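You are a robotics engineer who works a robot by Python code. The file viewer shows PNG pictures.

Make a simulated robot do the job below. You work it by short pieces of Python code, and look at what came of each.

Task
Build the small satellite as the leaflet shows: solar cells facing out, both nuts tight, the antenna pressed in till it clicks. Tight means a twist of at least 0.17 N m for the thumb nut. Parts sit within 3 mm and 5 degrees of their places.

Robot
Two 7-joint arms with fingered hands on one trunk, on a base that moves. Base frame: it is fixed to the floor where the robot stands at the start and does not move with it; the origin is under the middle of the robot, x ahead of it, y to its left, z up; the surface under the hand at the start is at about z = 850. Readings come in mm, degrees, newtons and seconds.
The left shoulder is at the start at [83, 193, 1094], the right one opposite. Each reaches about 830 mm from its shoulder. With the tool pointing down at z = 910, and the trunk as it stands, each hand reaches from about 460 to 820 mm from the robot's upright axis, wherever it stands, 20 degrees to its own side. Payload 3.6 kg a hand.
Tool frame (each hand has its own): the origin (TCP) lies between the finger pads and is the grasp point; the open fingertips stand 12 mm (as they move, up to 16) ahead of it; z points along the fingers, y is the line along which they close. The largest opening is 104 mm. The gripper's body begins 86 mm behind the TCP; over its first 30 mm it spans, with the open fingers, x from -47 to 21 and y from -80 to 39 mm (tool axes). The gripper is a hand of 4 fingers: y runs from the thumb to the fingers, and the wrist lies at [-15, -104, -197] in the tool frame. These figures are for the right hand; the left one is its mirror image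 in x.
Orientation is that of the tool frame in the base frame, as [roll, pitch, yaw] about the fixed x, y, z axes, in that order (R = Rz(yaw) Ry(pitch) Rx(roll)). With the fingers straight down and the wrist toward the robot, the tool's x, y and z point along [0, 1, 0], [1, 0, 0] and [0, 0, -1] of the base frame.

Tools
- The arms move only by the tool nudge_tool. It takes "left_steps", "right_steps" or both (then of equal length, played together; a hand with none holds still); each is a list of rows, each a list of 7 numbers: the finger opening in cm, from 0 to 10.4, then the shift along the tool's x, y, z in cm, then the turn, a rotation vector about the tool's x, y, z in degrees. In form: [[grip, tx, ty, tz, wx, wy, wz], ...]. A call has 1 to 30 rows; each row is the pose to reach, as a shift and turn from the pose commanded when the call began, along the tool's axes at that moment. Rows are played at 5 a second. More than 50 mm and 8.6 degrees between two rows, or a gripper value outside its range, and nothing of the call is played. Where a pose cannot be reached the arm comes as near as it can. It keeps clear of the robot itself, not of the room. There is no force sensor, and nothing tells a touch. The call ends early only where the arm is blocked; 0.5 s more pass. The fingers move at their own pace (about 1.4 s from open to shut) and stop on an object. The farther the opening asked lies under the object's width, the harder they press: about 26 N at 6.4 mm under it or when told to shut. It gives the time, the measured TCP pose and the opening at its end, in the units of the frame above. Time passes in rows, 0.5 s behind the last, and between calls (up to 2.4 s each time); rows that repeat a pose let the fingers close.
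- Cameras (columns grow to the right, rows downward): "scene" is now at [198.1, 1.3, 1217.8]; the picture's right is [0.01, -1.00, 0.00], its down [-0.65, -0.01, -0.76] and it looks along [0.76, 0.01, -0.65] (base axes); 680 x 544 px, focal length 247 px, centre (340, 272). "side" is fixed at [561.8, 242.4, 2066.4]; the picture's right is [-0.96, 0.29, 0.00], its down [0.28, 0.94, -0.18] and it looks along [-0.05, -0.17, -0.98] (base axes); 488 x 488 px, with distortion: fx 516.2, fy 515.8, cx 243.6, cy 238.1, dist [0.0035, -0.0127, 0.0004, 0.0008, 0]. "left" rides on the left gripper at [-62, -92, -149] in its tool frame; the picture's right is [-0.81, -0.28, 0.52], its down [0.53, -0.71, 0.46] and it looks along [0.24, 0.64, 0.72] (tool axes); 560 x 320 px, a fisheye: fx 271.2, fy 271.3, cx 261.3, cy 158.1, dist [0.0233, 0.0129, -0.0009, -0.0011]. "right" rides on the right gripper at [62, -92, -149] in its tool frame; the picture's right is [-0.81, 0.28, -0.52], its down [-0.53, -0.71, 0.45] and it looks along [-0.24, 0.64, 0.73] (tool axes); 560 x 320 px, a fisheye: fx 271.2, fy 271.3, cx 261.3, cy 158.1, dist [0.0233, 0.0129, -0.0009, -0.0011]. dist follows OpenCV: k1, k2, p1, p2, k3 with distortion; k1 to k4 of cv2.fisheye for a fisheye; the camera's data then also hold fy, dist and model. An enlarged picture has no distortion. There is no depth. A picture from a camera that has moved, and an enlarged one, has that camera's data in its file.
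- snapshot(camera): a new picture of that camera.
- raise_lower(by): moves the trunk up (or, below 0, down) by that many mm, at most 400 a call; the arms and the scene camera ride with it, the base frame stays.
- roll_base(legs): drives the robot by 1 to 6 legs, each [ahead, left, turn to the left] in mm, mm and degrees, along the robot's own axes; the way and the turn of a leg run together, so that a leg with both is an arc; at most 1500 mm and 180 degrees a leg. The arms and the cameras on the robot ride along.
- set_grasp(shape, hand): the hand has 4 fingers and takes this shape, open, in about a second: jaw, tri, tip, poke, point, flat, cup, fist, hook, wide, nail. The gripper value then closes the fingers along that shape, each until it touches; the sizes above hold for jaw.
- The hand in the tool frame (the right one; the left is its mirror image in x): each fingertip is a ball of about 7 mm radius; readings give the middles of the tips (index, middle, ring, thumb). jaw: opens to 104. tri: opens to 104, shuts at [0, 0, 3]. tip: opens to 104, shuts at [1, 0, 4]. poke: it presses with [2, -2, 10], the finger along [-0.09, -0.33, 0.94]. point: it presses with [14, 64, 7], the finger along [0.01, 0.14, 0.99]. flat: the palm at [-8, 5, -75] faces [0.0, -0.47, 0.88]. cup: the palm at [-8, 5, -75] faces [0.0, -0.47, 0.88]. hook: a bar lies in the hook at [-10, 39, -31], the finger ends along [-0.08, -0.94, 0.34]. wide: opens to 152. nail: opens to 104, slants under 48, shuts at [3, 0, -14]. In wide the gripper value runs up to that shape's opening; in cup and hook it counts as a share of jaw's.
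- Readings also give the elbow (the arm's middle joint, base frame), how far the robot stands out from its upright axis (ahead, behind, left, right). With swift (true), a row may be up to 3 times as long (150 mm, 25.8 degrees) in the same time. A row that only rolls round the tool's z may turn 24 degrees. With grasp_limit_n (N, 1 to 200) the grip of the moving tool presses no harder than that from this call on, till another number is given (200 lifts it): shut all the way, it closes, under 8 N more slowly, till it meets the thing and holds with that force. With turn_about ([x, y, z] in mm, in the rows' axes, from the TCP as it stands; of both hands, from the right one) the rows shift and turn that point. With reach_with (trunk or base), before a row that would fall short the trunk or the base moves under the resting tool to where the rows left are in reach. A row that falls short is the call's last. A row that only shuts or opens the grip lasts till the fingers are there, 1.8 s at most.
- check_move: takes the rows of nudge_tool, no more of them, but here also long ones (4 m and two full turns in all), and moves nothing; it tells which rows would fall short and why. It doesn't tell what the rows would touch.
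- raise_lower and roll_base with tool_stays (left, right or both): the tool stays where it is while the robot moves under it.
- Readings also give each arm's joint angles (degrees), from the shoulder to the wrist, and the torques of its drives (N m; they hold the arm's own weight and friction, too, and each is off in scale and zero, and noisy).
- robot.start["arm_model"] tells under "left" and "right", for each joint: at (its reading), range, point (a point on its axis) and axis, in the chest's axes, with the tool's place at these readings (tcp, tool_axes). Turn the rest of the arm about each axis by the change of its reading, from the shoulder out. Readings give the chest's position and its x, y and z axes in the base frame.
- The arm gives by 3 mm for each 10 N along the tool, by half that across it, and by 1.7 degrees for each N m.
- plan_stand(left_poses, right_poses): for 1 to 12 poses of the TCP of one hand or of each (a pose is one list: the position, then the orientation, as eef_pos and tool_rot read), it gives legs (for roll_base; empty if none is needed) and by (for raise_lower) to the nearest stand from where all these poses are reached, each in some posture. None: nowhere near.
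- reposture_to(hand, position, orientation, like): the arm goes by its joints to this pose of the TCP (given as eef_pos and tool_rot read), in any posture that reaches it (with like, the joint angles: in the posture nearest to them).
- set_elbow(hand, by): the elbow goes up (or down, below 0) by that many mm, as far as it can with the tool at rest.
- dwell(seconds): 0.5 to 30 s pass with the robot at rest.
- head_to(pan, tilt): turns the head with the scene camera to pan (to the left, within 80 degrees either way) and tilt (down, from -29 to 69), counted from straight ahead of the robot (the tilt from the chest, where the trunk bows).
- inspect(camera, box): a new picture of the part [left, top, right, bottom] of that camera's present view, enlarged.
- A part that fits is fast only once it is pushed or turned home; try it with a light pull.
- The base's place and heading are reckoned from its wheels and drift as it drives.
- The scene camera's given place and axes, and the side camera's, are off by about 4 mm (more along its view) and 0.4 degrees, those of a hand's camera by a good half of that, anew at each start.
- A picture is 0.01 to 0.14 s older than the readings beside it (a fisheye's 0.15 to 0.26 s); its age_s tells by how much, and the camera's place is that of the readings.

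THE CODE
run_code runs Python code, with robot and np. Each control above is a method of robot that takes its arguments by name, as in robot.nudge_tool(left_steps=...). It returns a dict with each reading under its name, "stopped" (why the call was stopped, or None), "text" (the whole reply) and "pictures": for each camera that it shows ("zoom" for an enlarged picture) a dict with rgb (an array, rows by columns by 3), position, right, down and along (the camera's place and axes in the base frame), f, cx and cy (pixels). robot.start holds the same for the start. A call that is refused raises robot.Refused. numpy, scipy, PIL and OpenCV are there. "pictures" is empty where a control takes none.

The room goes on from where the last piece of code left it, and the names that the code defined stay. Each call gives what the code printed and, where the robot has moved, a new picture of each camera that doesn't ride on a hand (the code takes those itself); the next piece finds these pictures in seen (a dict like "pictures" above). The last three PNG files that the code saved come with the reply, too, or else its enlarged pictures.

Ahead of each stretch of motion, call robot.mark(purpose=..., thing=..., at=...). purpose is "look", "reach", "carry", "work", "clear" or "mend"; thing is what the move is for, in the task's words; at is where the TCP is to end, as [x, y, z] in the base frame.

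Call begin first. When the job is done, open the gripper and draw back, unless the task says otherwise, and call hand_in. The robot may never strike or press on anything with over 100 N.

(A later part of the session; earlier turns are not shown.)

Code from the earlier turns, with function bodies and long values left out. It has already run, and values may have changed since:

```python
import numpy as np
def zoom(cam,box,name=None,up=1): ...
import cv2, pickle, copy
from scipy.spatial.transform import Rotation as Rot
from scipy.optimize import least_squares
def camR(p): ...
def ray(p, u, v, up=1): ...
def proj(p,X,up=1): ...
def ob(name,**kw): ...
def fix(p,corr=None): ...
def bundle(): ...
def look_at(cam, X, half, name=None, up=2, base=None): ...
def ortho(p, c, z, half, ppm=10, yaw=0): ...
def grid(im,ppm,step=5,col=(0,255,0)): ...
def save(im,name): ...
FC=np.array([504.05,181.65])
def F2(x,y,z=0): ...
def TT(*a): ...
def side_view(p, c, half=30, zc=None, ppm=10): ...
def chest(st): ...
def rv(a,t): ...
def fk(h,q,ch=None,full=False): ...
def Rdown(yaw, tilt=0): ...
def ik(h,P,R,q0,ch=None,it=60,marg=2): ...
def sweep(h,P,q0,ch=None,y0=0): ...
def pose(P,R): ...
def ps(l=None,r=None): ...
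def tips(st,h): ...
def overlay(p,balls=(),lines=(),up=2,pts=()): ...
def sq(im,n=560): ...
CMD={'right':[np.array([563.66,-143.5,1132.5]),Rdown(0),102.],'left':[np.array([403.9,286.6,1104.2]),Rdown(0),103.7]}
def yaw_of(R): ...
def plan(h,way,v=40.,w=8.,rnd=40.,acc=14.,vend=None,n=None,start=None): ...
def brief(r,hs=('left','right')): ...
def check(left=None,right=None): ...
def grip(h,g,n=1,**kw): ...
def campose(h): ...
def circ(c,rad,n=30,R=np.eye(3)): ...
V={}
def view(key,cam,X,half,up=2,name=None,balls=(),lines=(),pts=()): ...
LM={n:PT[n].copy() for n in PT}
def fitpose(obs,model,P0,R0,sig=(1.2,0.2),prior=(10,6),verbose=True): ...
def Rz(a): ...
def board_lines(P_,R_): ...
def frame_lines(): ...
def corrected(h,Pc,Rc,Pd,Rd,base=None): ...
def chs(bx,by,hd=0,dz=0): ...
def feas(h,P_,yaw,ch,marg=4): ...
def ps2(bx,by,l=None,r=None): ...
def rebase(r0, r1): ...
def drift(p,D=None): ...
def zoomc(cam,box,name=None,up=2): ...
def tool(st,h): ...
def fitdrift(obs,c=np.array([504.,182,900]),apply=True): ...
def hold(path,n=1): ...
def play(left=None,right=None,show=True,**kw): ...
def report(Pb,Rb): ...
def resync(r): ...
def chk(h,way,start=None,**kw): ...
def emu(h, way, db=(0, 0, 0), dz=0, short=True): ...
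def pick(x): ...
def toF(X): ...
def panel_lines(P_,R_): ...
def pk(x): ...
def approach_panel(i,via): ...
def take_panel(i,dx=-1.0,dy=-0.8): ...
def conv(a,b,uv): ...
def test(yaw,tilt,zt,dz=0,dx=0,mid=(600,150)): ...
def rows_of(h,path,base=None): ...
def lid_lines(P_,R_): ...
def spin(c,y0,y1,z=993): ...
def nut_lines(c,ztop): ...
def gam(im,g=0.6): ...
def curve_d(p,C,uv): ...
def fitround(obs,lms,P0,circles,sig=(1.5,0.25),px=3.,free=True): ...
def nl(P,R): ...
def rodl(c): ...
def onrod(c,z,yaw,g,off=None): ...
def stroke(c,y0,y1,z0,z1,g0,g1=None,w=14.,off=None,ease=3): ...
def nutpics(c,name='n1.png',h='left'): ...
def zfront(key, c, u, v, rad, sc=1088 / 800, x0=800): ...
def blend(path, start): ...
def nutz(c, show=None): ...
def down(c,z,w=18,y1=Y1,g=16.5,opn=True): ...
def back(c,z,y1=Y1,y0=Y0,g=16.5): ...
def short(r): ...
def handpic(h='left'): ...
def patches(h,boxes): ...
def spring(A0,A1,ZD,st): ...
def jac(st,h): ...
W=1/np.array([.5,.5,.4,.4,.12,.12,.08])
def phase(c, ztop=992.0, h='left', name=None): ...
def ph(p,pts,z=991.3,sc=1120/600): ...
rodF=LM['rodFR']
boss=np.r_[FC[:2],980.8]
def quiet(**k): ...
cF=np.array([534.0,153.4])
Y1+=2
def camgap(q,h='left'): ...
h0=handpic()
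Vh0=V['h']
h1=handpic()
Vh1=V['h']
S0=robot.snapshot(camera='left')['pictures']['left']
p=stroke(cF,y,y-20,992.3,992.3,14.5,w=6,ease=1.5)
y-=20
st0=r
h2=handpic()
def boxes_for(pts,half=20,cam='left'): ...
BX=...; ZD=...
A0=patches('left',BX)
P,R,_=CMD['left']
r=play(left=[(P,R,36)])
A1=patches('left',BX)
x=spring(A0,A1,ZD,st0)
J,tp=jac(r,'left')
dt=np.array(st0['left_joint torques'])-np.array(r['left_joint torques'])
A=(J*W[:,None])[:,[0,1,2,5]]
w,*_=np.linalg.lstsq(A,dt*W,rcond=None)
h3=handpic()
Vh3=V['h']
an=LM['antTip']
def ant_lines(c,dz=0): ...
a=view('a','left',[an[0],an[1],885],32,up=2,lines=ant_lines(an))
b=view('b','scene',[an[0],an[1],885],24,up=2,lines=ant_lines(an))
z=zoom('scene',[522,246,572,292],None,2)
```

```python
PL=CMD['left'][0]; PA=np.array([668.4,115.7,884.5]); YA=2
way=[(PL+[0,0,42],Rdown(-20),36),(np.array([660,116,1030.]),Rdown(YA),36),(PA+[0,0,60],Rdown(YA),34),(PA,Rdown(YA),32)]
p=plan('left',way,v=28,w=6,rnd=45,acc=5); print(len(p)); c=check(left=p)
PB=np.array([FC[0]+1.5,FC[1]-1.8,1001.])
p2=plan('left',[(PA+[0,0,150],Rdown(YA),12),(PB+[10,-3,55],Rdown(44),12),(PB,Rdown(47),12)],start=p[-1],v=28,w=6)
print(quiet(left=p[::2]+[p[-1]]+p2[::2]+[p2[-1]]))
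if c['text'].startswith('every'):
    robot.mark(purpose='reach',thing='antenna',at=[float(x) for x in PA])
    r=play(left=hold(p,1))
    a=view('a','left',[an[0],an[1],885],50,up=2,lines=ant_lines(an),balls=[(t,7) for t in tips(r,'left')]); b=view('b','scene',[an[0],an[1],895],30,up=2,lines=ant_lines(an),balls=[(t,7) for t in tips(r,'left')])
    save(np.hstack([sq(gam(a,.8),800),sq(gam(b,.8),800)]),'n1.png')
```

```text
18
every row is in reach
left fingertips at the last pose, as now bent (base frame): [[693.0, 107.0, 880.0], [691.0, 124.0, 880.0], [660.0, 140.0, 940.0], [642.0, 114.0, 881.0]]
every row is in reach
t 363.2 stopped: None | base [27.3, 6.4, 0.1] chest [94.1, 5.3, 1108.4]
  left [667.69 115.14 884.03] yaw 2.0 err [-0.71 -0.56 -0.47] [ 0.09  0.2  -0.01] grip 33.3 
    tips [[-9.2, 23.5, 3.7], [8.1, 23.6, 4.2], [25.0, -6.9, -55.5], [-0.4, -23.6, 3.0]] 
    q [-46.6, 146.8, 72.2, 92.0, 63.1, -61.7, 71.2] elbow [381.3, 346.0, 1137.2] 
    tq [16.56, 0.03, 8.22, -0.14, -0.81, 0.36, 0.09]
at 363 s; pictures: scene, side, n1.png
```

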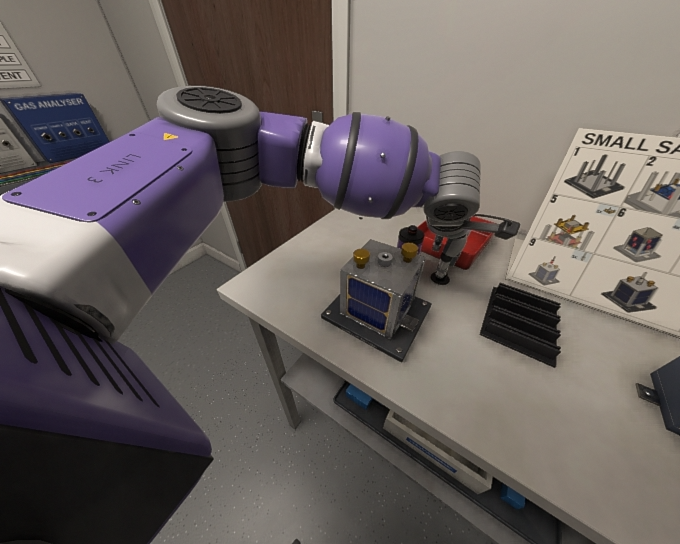

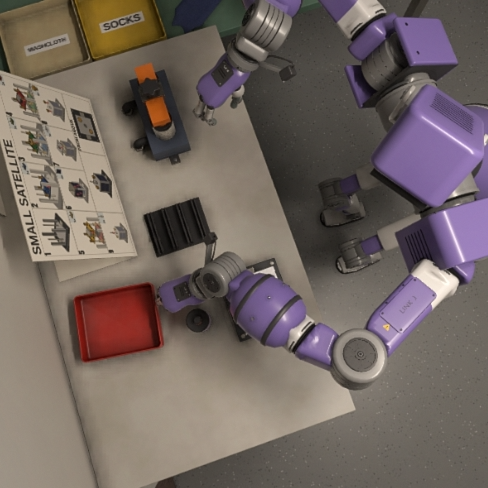

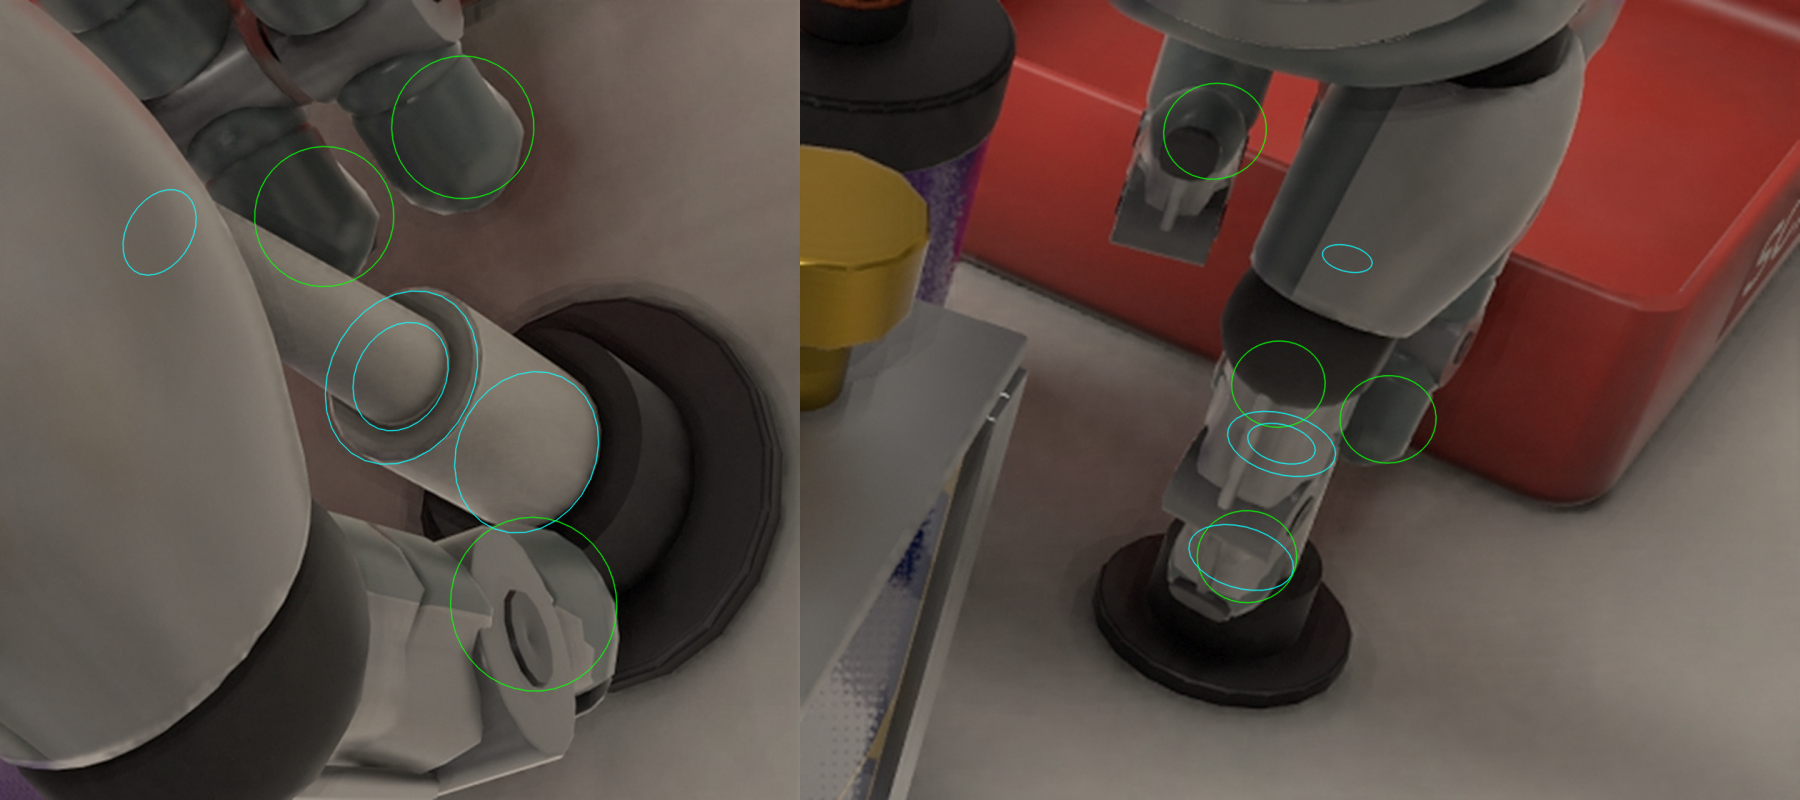

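```python
RA=Rdown(YA); PA2=PA+RA@np.array([0.2,-1.4,0.6])
r=play(left=[(PA2,RA,22),(PA2,RA,7.0)],grasp_limit_n=24)
a=view('a','left',[an[0],an[1],885],50,up=2,lines=ant_lines(an),balls=[(t,7) for t in tips(r,'left')]); b=view('b','scene',[an[0],an[1],895],30,up=2,lines=ant_lines(an),balls=[(t,7) for t in tips(r,'left')])
save(np.hstack([sq(gam(a,.8),800),sq(gam(b,.8),800)]),'n1.png')
```

```text
t 364.5 stopped: None | base [27.3, 6.4, 0.1] chest [94.0, 5.3, 1108.4]
  left [665.59 115.44 884.53] yaw 2.0 err [-1.41 -0.41  0.63] [ 0.09  0.2  -0.01] grip 15.2 
    tips [[-8.5, 12.8, 2.7], [9.0, 12.4, 3.2], [24.7, -7.2, -58.1], [-0.9, -9.6, 1.0]] 
    q [-46.6, 146.6, 72.0, 92.5, 62.9, -61.7, 71.5] elbow [383.1, 344.6, 1140.1] 
    tq [16.39, 0.5, 8.34, -0.56, -1.01, 0.26, 0.11]
at 364 s; pictures: scene, side, n1.png
```

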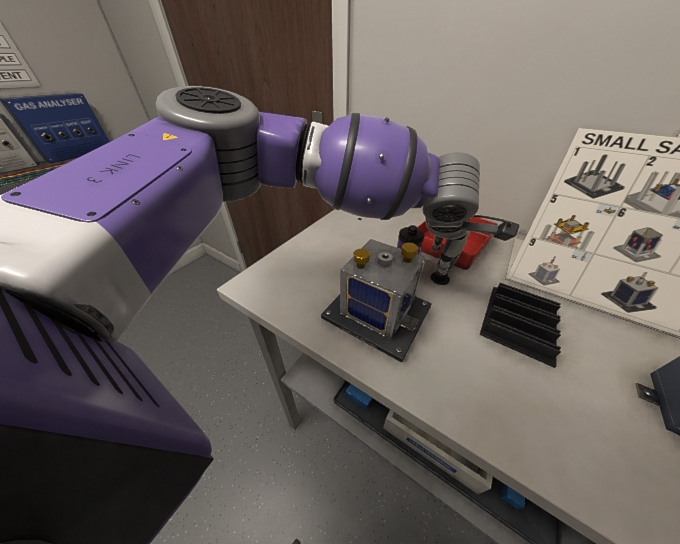

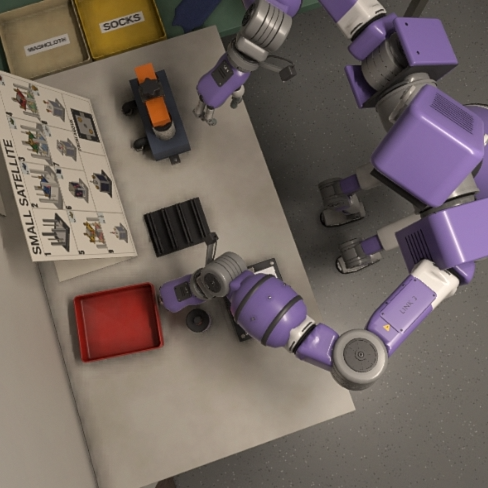

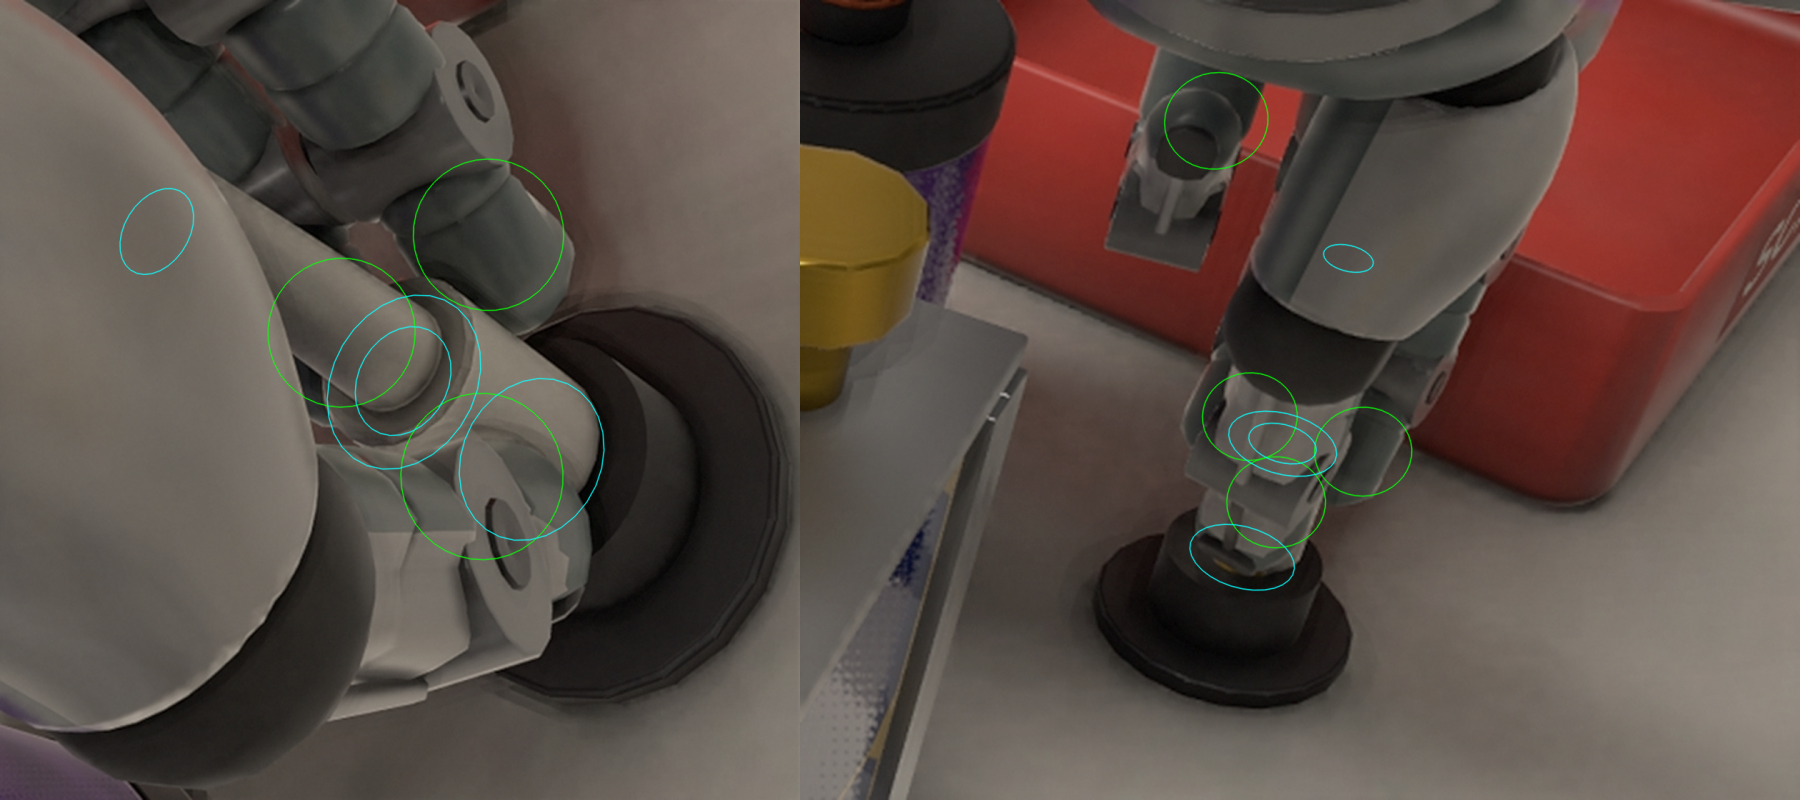

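```python
robot.mark(purpose='carry',thing='antenna',at=[float(x) for x in PB])
p=plan('left',[(PA2+[0,0,32],RA,7.0)],v=8,acc=3)
r=play(left=hold(p,1))
a=view('a','left',[an[0],an[1],900],55,up=2); b=view('b','scene',[an[0],an[1],895],26,up=2)
save(np.hstack([sq(gam(a,.8),800),sq(gam(b,.8),800)]),'n1.png')
```

```text
t 366.3 stopped: None | base [27.3, 6.4, 0.1] chest [94.0, 5.3, 1108.4]
  left [667.39 115.14 916.03] yaw 2.0 err [ 0.39 -0.71  0.13] [-0.01  0.2  -0.01] grip 13.0 
    tips [[-8.9, 11.7, 3.2], [7.9, 11.0, 3.4], [24.7, -4.4, -65.3], [-0.9, -9.6, 1.0]] 
    q [-43.2, 146.4, 73.0, 92.4, 66.8, -63.6, 69.0] elbow [379.7, 346.2, 1158.5] 
    tq [16.66, 0.56, 8.28, -0.99, -0.6, 0.3, 0.04]
at 366 s; pictures: scene, side, n1.png
```

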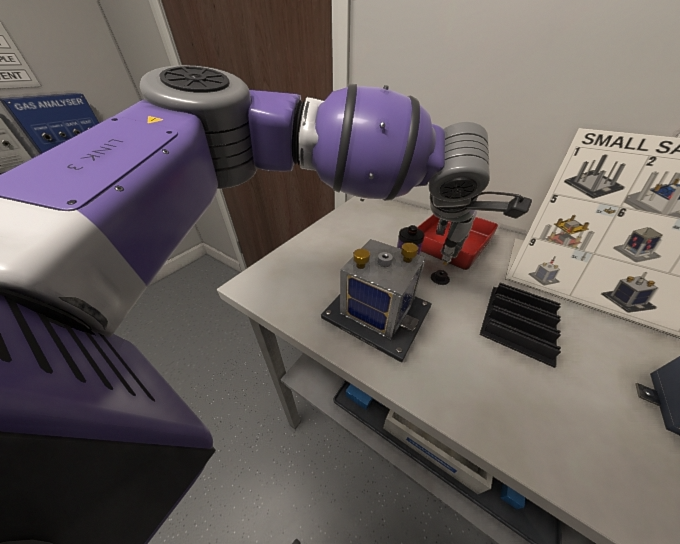

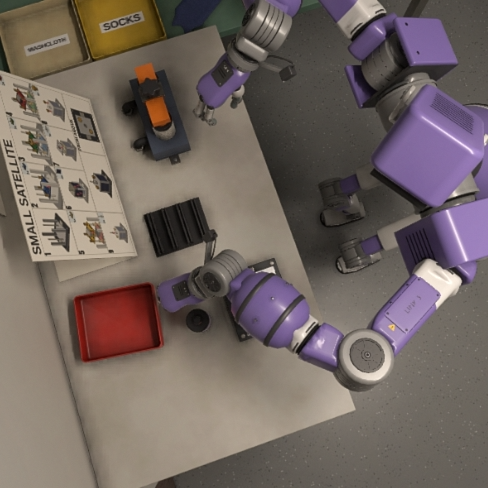

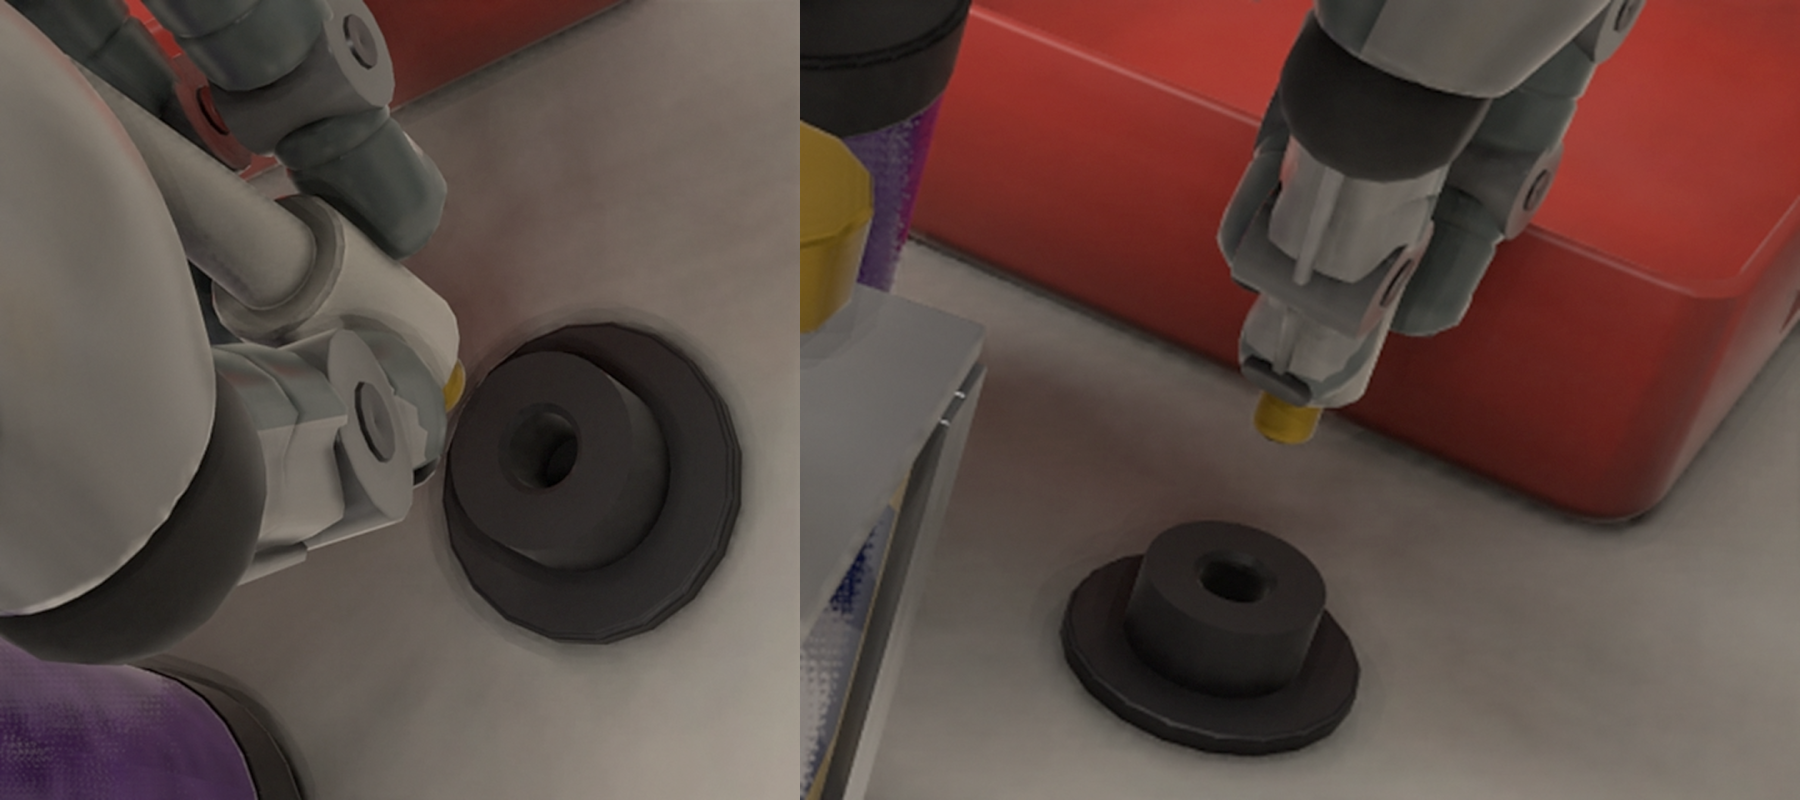

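```python
g=7.0
for YB in (66,58,50):
    PH=np.array([FC[0]+1.0,FC[1]-3.0,1019.5])
    way=[(np.array([660,117,1045.]),Rdown(8),g),(PH+[14,-5,38],Rdown(YB-4),g),(PH,Rdown(YB),g)]
    p=plan('left',way,v=30,w=7,rnd=55,acc=8)
    t_=quiet(left=p+[(PH-[0,0,26],Rdown(YB+4),g)]); print(YB,len(p),t_)
    if t_.startswith('every'): break
print('lowest plug near nuts',min(q[0][2]-31 for q in p if 515<q[0][0]<580))
if t_.startswith('every'):
    r=play(left=hold(p,1))
    X=[FC[0],FC[1],1012]
    a=view('a','left',X,56,up=2); b=view('b','scene',X,30,up=2)
    save(gam(a,.8),'n1.png'); save(gam(b,.8),'n2.png')
```

```text
66 19 every row is in reach
lowest plug near nuts 1019.3167657120221
t 370.8 stopped: None | base [27.3, 6.4, 0.1] chest [93.2, 4.6, 1106.6]
  left [ 504.99  177.15 1020.33] yaw 65.9 err [-0.06 -1.5   0.83] [-0.14  0.17 -0.11] grip 12.1 
    tips [[-8.9, 11.7, 3.2], [9.7, 12.2, 2.9], [25.1, -4.4, -66.2], [-1.2, -10.1, 1.7]] 
    q [-19.1, 145.9, 68.3, 114.1, 94.0, -106.7, 135.6] elbow [332.9, 350.3, 1254.3] 
    tq [12.32, 1.41, 6.42, -2.8, -0.71, -0.57, -0.01]
at 371 s; pictures: scene, side, n1.png, n2.png
```

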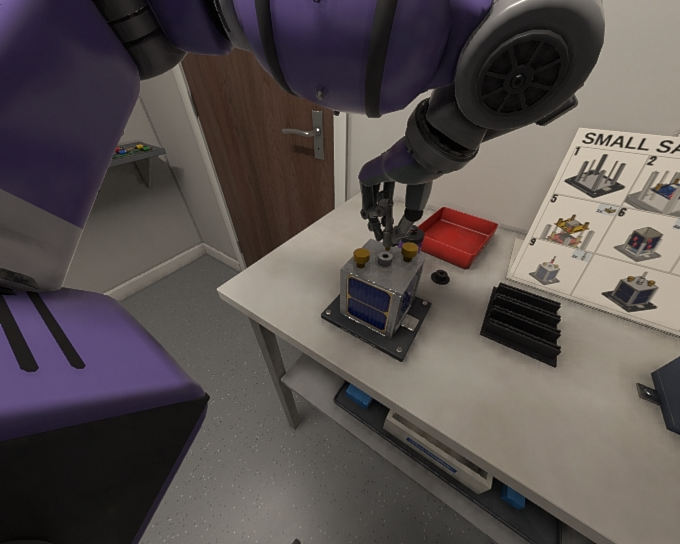

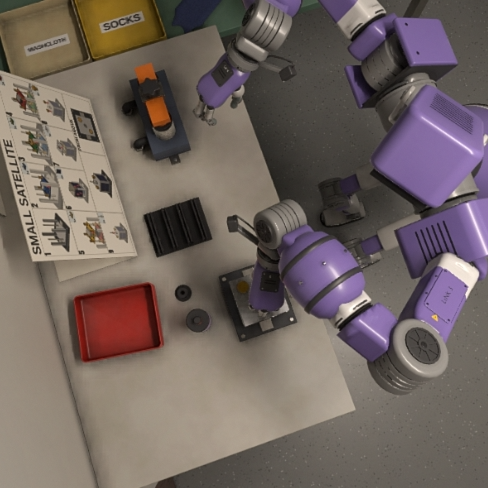

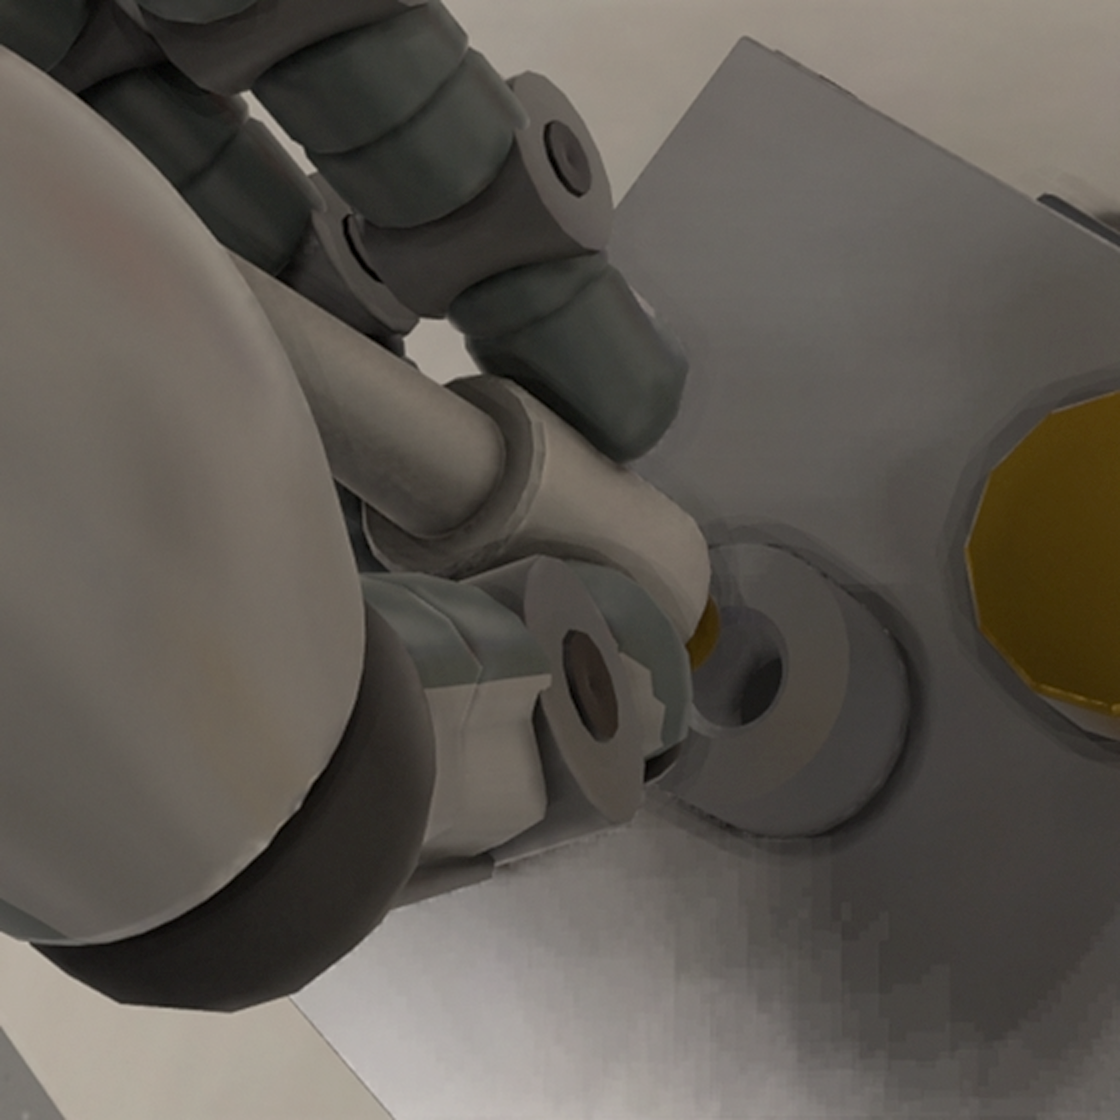

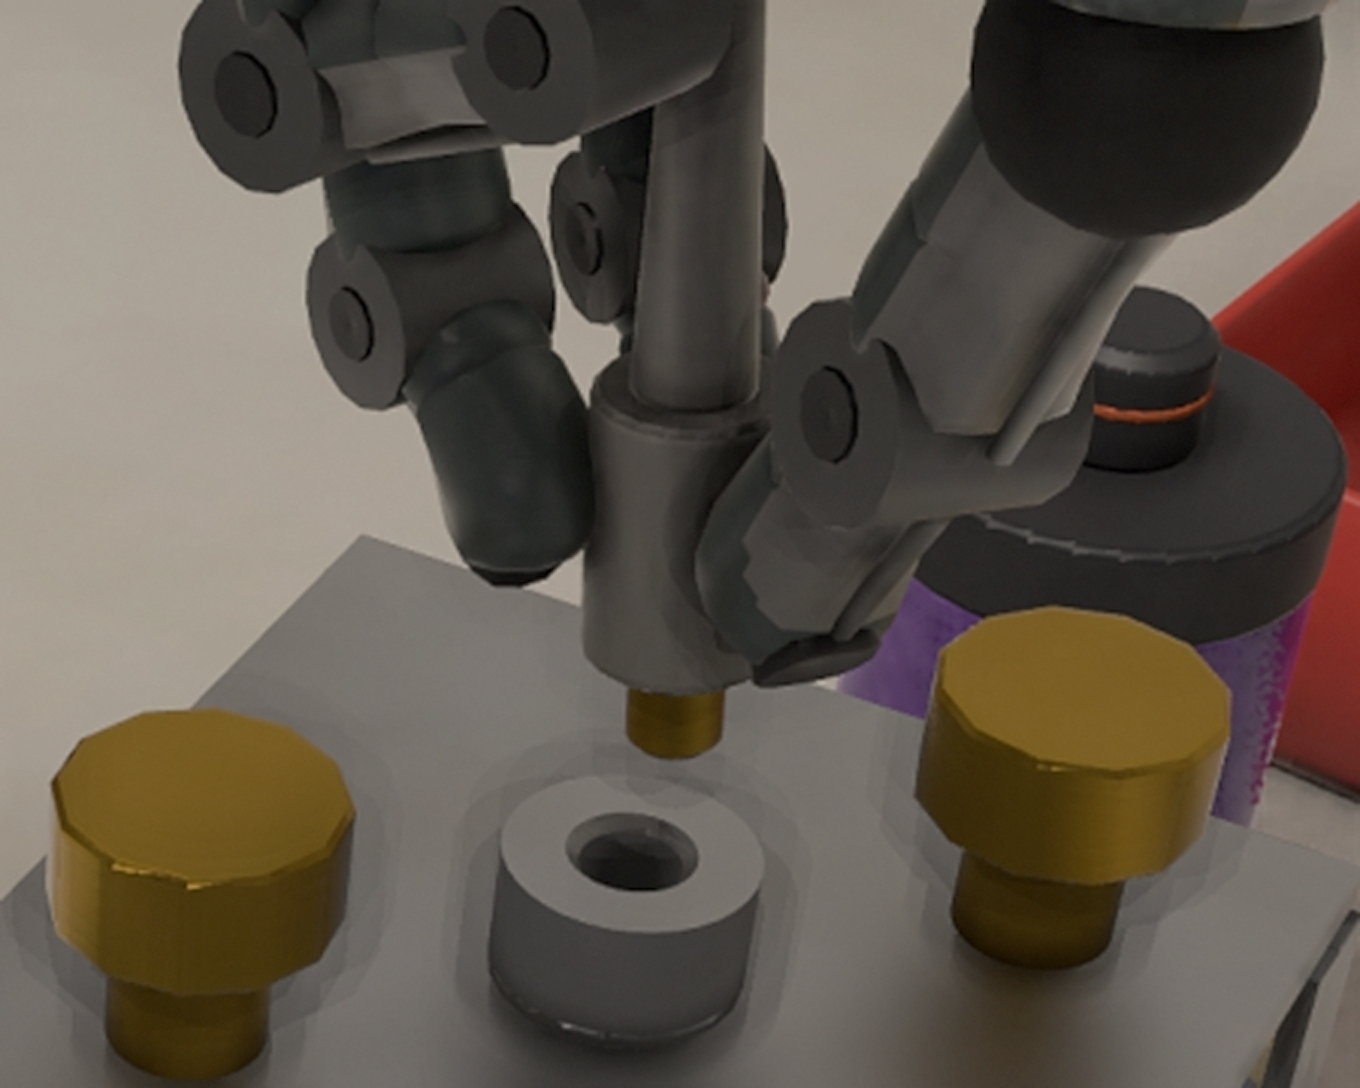

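```python
AC={'bb':(0.8,8.),'bt':(23.3,8.),'wb':(24.,5.2),'pt':(-9.3,4.)}
def arad(z,k): return {'whip':5.2-(z-24)*(5.2-3.6)/35,'body':8.,'plug':4.}[k]
def fitant(cir,sil,fixc,P0,sig=(1.5,0.25),px=2.5):
    keys=list(cir)
    def res(x,det=False):
        Pp=P0+x[:3]; R=Rot.from_rotvec(np.radians([x[3],x[4],0])).as_matrix(); ax=R[:,2]; r=[];D=[]
        dr=dict(zip(['body','whip','plug'],x[5:8])); dz=dict(zip(AC,[0,x[8],x[8],x[9]]))
        for i,k in enumerate(keys):
            c=x[10+6*i:16+6*i]; p=fix(V[k],c); p['up']=V[k]['up']
            for nme,L in cir[k].items():
                z,rad=AC[nme]; rad+=dr[{'bb':'body','bt':'body','wb':'whip','pt':'plug'}[nme]]; C=circ(Pp+ax*(z+dz[nme]),rad,100,R)
                for uv in L: e=curve_d(p,C,uv); r.append(e/px/1.5); D.append((k,nme,round(e,1)))
            for nme,L in sil[k].items():
                for uv in L:
                    o,d=ray(p,*uv,p['up']); n_=np.cross(d,ax); n_/=np.linalg.norm(n_); s_=np.linalg.lstsq(np.c_[d,-ax],Pp-o,rcond=None)[0]
                    e=(abs((o-Pp)@n_)-arad(s_[1],nme)-dr[nme])*p['f']*p['up']/s_[0]; r.append(e/px); D.append((k,'s'+nme,round(e,1)))
            for C,L in fixc[k]:
                for uv in L: e=curve_d(p,C,uv); r.append(e/px); D.append((k,'fix',round(e,1)))
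            r+=list(c[:3]/sig[0])+list(c[3:]/sig[1])
        r+=list(x[5:8]/0.3)+list(x[8:10]/1.)+list(x[:3]/10)+list(x[3:5]/10)
        return (Pp,R,D) if det else np.array(r)
    s=least_squares(res,np.zeros(10+6*len(keys)),loss='soft_l1'); Pp,R,D=res(s.x,True)
    for i,k in enumerate(keys): V[k+'*']=fix(V[k],s.x[10+6*i:16+6*i]); V[k+'*']['up']=V[k]['up']; print(k,'shift',camR(V[k])@s.x[10+6*i:13+6*i],'rot',s.x[13+6*i:16+6*i])
    print('P',Pp,'tilt',s.x[3:5],'sd',np.sqrt(np.diag(np.linalg.inv(s.jac.T@s.jac)))[:5],'shape',s.x[5:10]); print('big',[d for d in D if abs(d[2])>4])
    return Pp,R
cir={'a':{'bb':[(698,522),(711,570),(705,610)],'bt':[(545,440),(530,510),(490,560),(430,574),(372,550),(362,510),(450,382),(490,374)],'pt':[(720,620),(712,648),(694,668)],'wb':[(503,450),(488,500),(445,534)]},
     'b':{'bb':[(590,665),(620,683),(670,692),(720,688)],'bt':[(600,412),(640,432),(700,441)],'wb':[(640,396),(695,409),(750,398)],'pt':[(640,748),(675,758),(708,750)]}}
sil={'a':{'whip':[(240,258),(480,408),(340,483),(420,533)],'body':[(525,388),(680,505)]},
     'b':{'whip':[(650,120),(633,370),(766,30),(760,370)],'body':[(592,400),(584,630)],'plug':[(627,712),(723,712)]}}
fixc={'a':[(circ(boss,11,100),[(848,655),(830,735),(780,785),(720,803),(750,546),(820,580)]),(circ(boss,5.4,100),[(789,660),(770,712),(730,730),(740,607)])],
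      'b':[(circ(boss,11,100),[(501,840),(764,862),(640,929),(625,776),(540,902),(730,910)]),(circ(boss,5.4,100),[(567,845),(697,856),(632,812),(635,890)])]}
Pa,Ra=fitant(cir,sil,fixc,np.r_[FC[:2],1000.])
def al(P,R): return [circ(P+R@[0,0,z],r_,40,R) for z,r_ in list(AC.values())+[(45,4.2)]]
save(np.hstack([sq(gam(overlay(V[k+'*'],lines=al(Pa,Ra)+[circ(boss,11),circ(boss,5.4)]),.7),800) for k in 'ab']),'n1.png')
print('plug tip',Pa+Ra@[0,0,-10],'boss',boss,'in tool',CMD['left'][1].T@(Pa-CMD['left'][0]),CMD['left'][1].T@Ra[:,2])
```

```text
a shift [ 0.98  0.06 -0.49] rot [ 0.16  0.02 -0.04]
b shift [-0.44 -0.3   0.  ] rot [-0.08  0.03 -0.02]
P [ 505.18  180.67 1001.21] tilt [-5.23  0.68] sd [0.2  0.18 0.29 0.37 0.36] shape [-0.   -0.16 -0.13  0.5   1.43]
big [('a', 'bt', 6.5), ('a', 'swhip', np.float64(-4.4)), ('a', 'fix', 4.1), ('b', 'swhip', np.float64(5.1))]
plug tip [505.06 179.76 991.25] boss [504.05 181.65 980.8 ] in tool [ 0.7   1.9  18.29] [ 0.03  0.09 -1.  ]
at 371 s; pictures: n1.png
```

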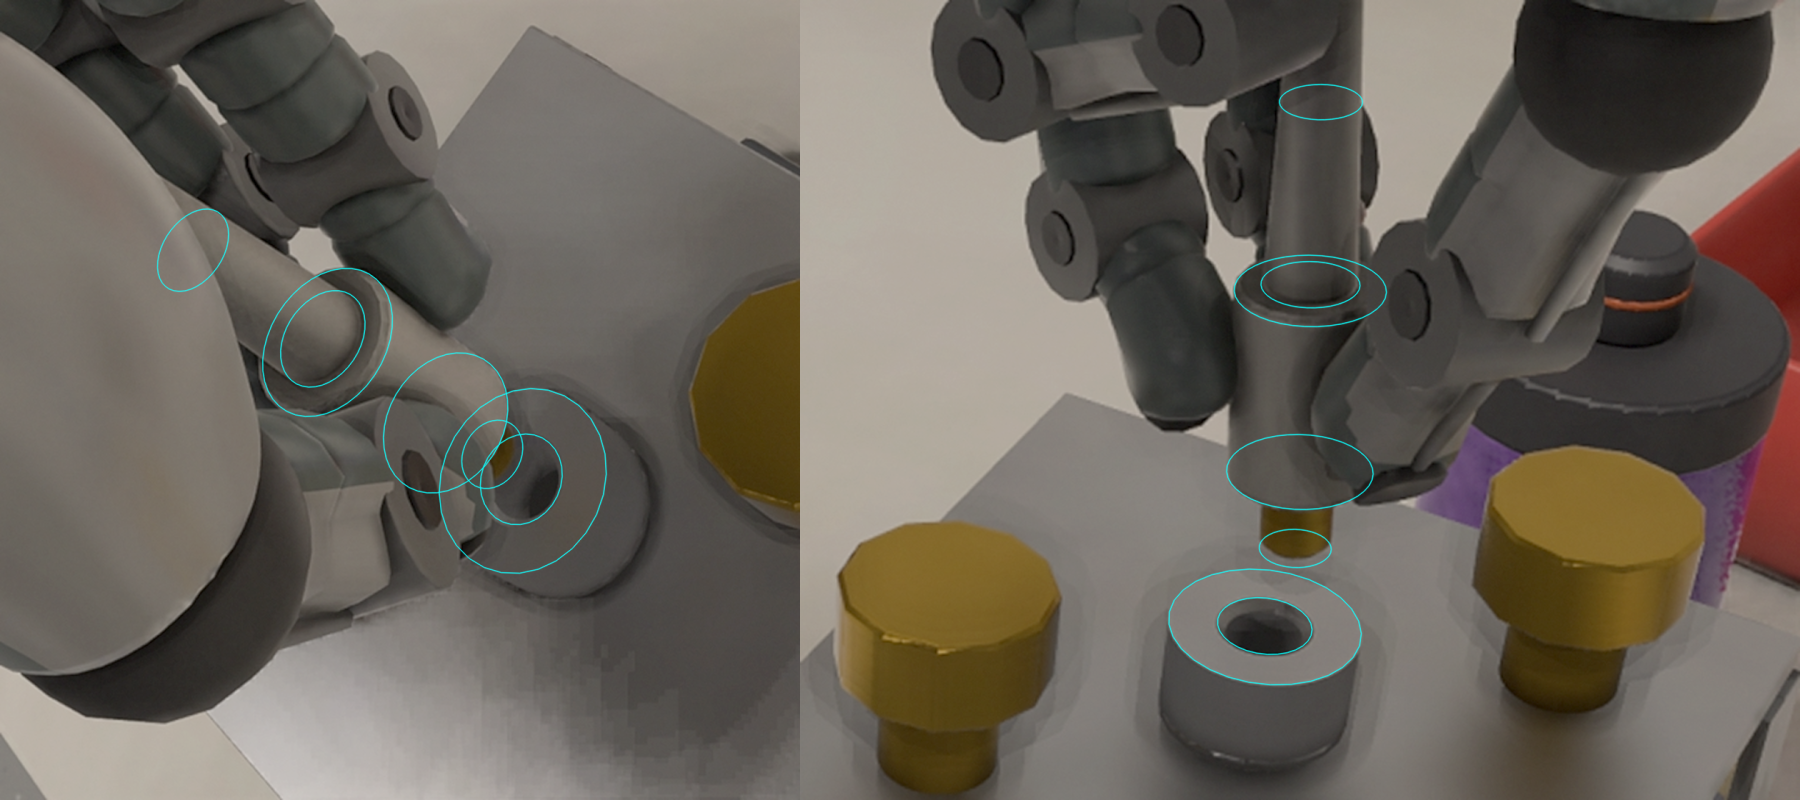

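```python
base0=tuple(CMD['left'])
def antpose(z,dy=0,dxy=(0,0),Pc=None,Rc=None,base=None):
    return corrected('left',Pa if Pc is None else Pc,Ra if Rc is None else Rc,np.r_[boss[:2]+np.array(dxy),z],Rz(dy),base=base0 if base is None else base)
for dy in (0,-6,-12):
    T=antpose(992.8,dy); p=plan('left',[antpose(997,dy*.8),T],v=6,w=2.2,acc=3,rnd=3)
    t_=quiet(left=p+[antpose(972,dy)]); print(dy,len(p),t_)
    if t_.startswith('every'): break
if t_.startswith('every'):
    robot.mark(purpose='carry',thing='antenna',at=[float(x) for x in T[0]])
    r=play(left=hold(p,1))
    X=[FC[0],FC[1],1004]; ref=al(np.r_[boss[:2],992.8],np.eye(3))+[circ(boss,11),circ(boss,5.4)]
    a=view('a','left',X,56,up=2); b=view('b','scene',X,30,up=2)
    save(gam(a,.7),'n1.png'); save(gam(overlay(V['b'],lines=[[boss,boss+[0,0,70]]]),.7),'n2.png')
```

```text
0 5 every row is in reach
t 372.3 stopped: None | base [27.3, 6.4, 0.1] chest [93.3, 4.6, 1106.2]
  left [ 502.19  178.95 1011.33] yaw 65.8 err [-1.51  0.98  0.5 ] [-0.41 -0.04 -0.16] grip 10.0 
    tips [[-8.4, 10.2, 4.7], [7.3, 12.0, 3.4], [25.1, -4.4, -66.2], [-0.2, -11.1, 1.8]] 
    q [-25.7, 146.9, 73.5, 115.5, 88.8, -114.4, 138.3] elbow [353.9, 346.3, 1232.1] 
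    tq [13.36, 1.37, 6.58, -1.67, -0.58, -0.63, 0.09]
at 372 s; pictures: scene, side, n1.png, n2.png
```

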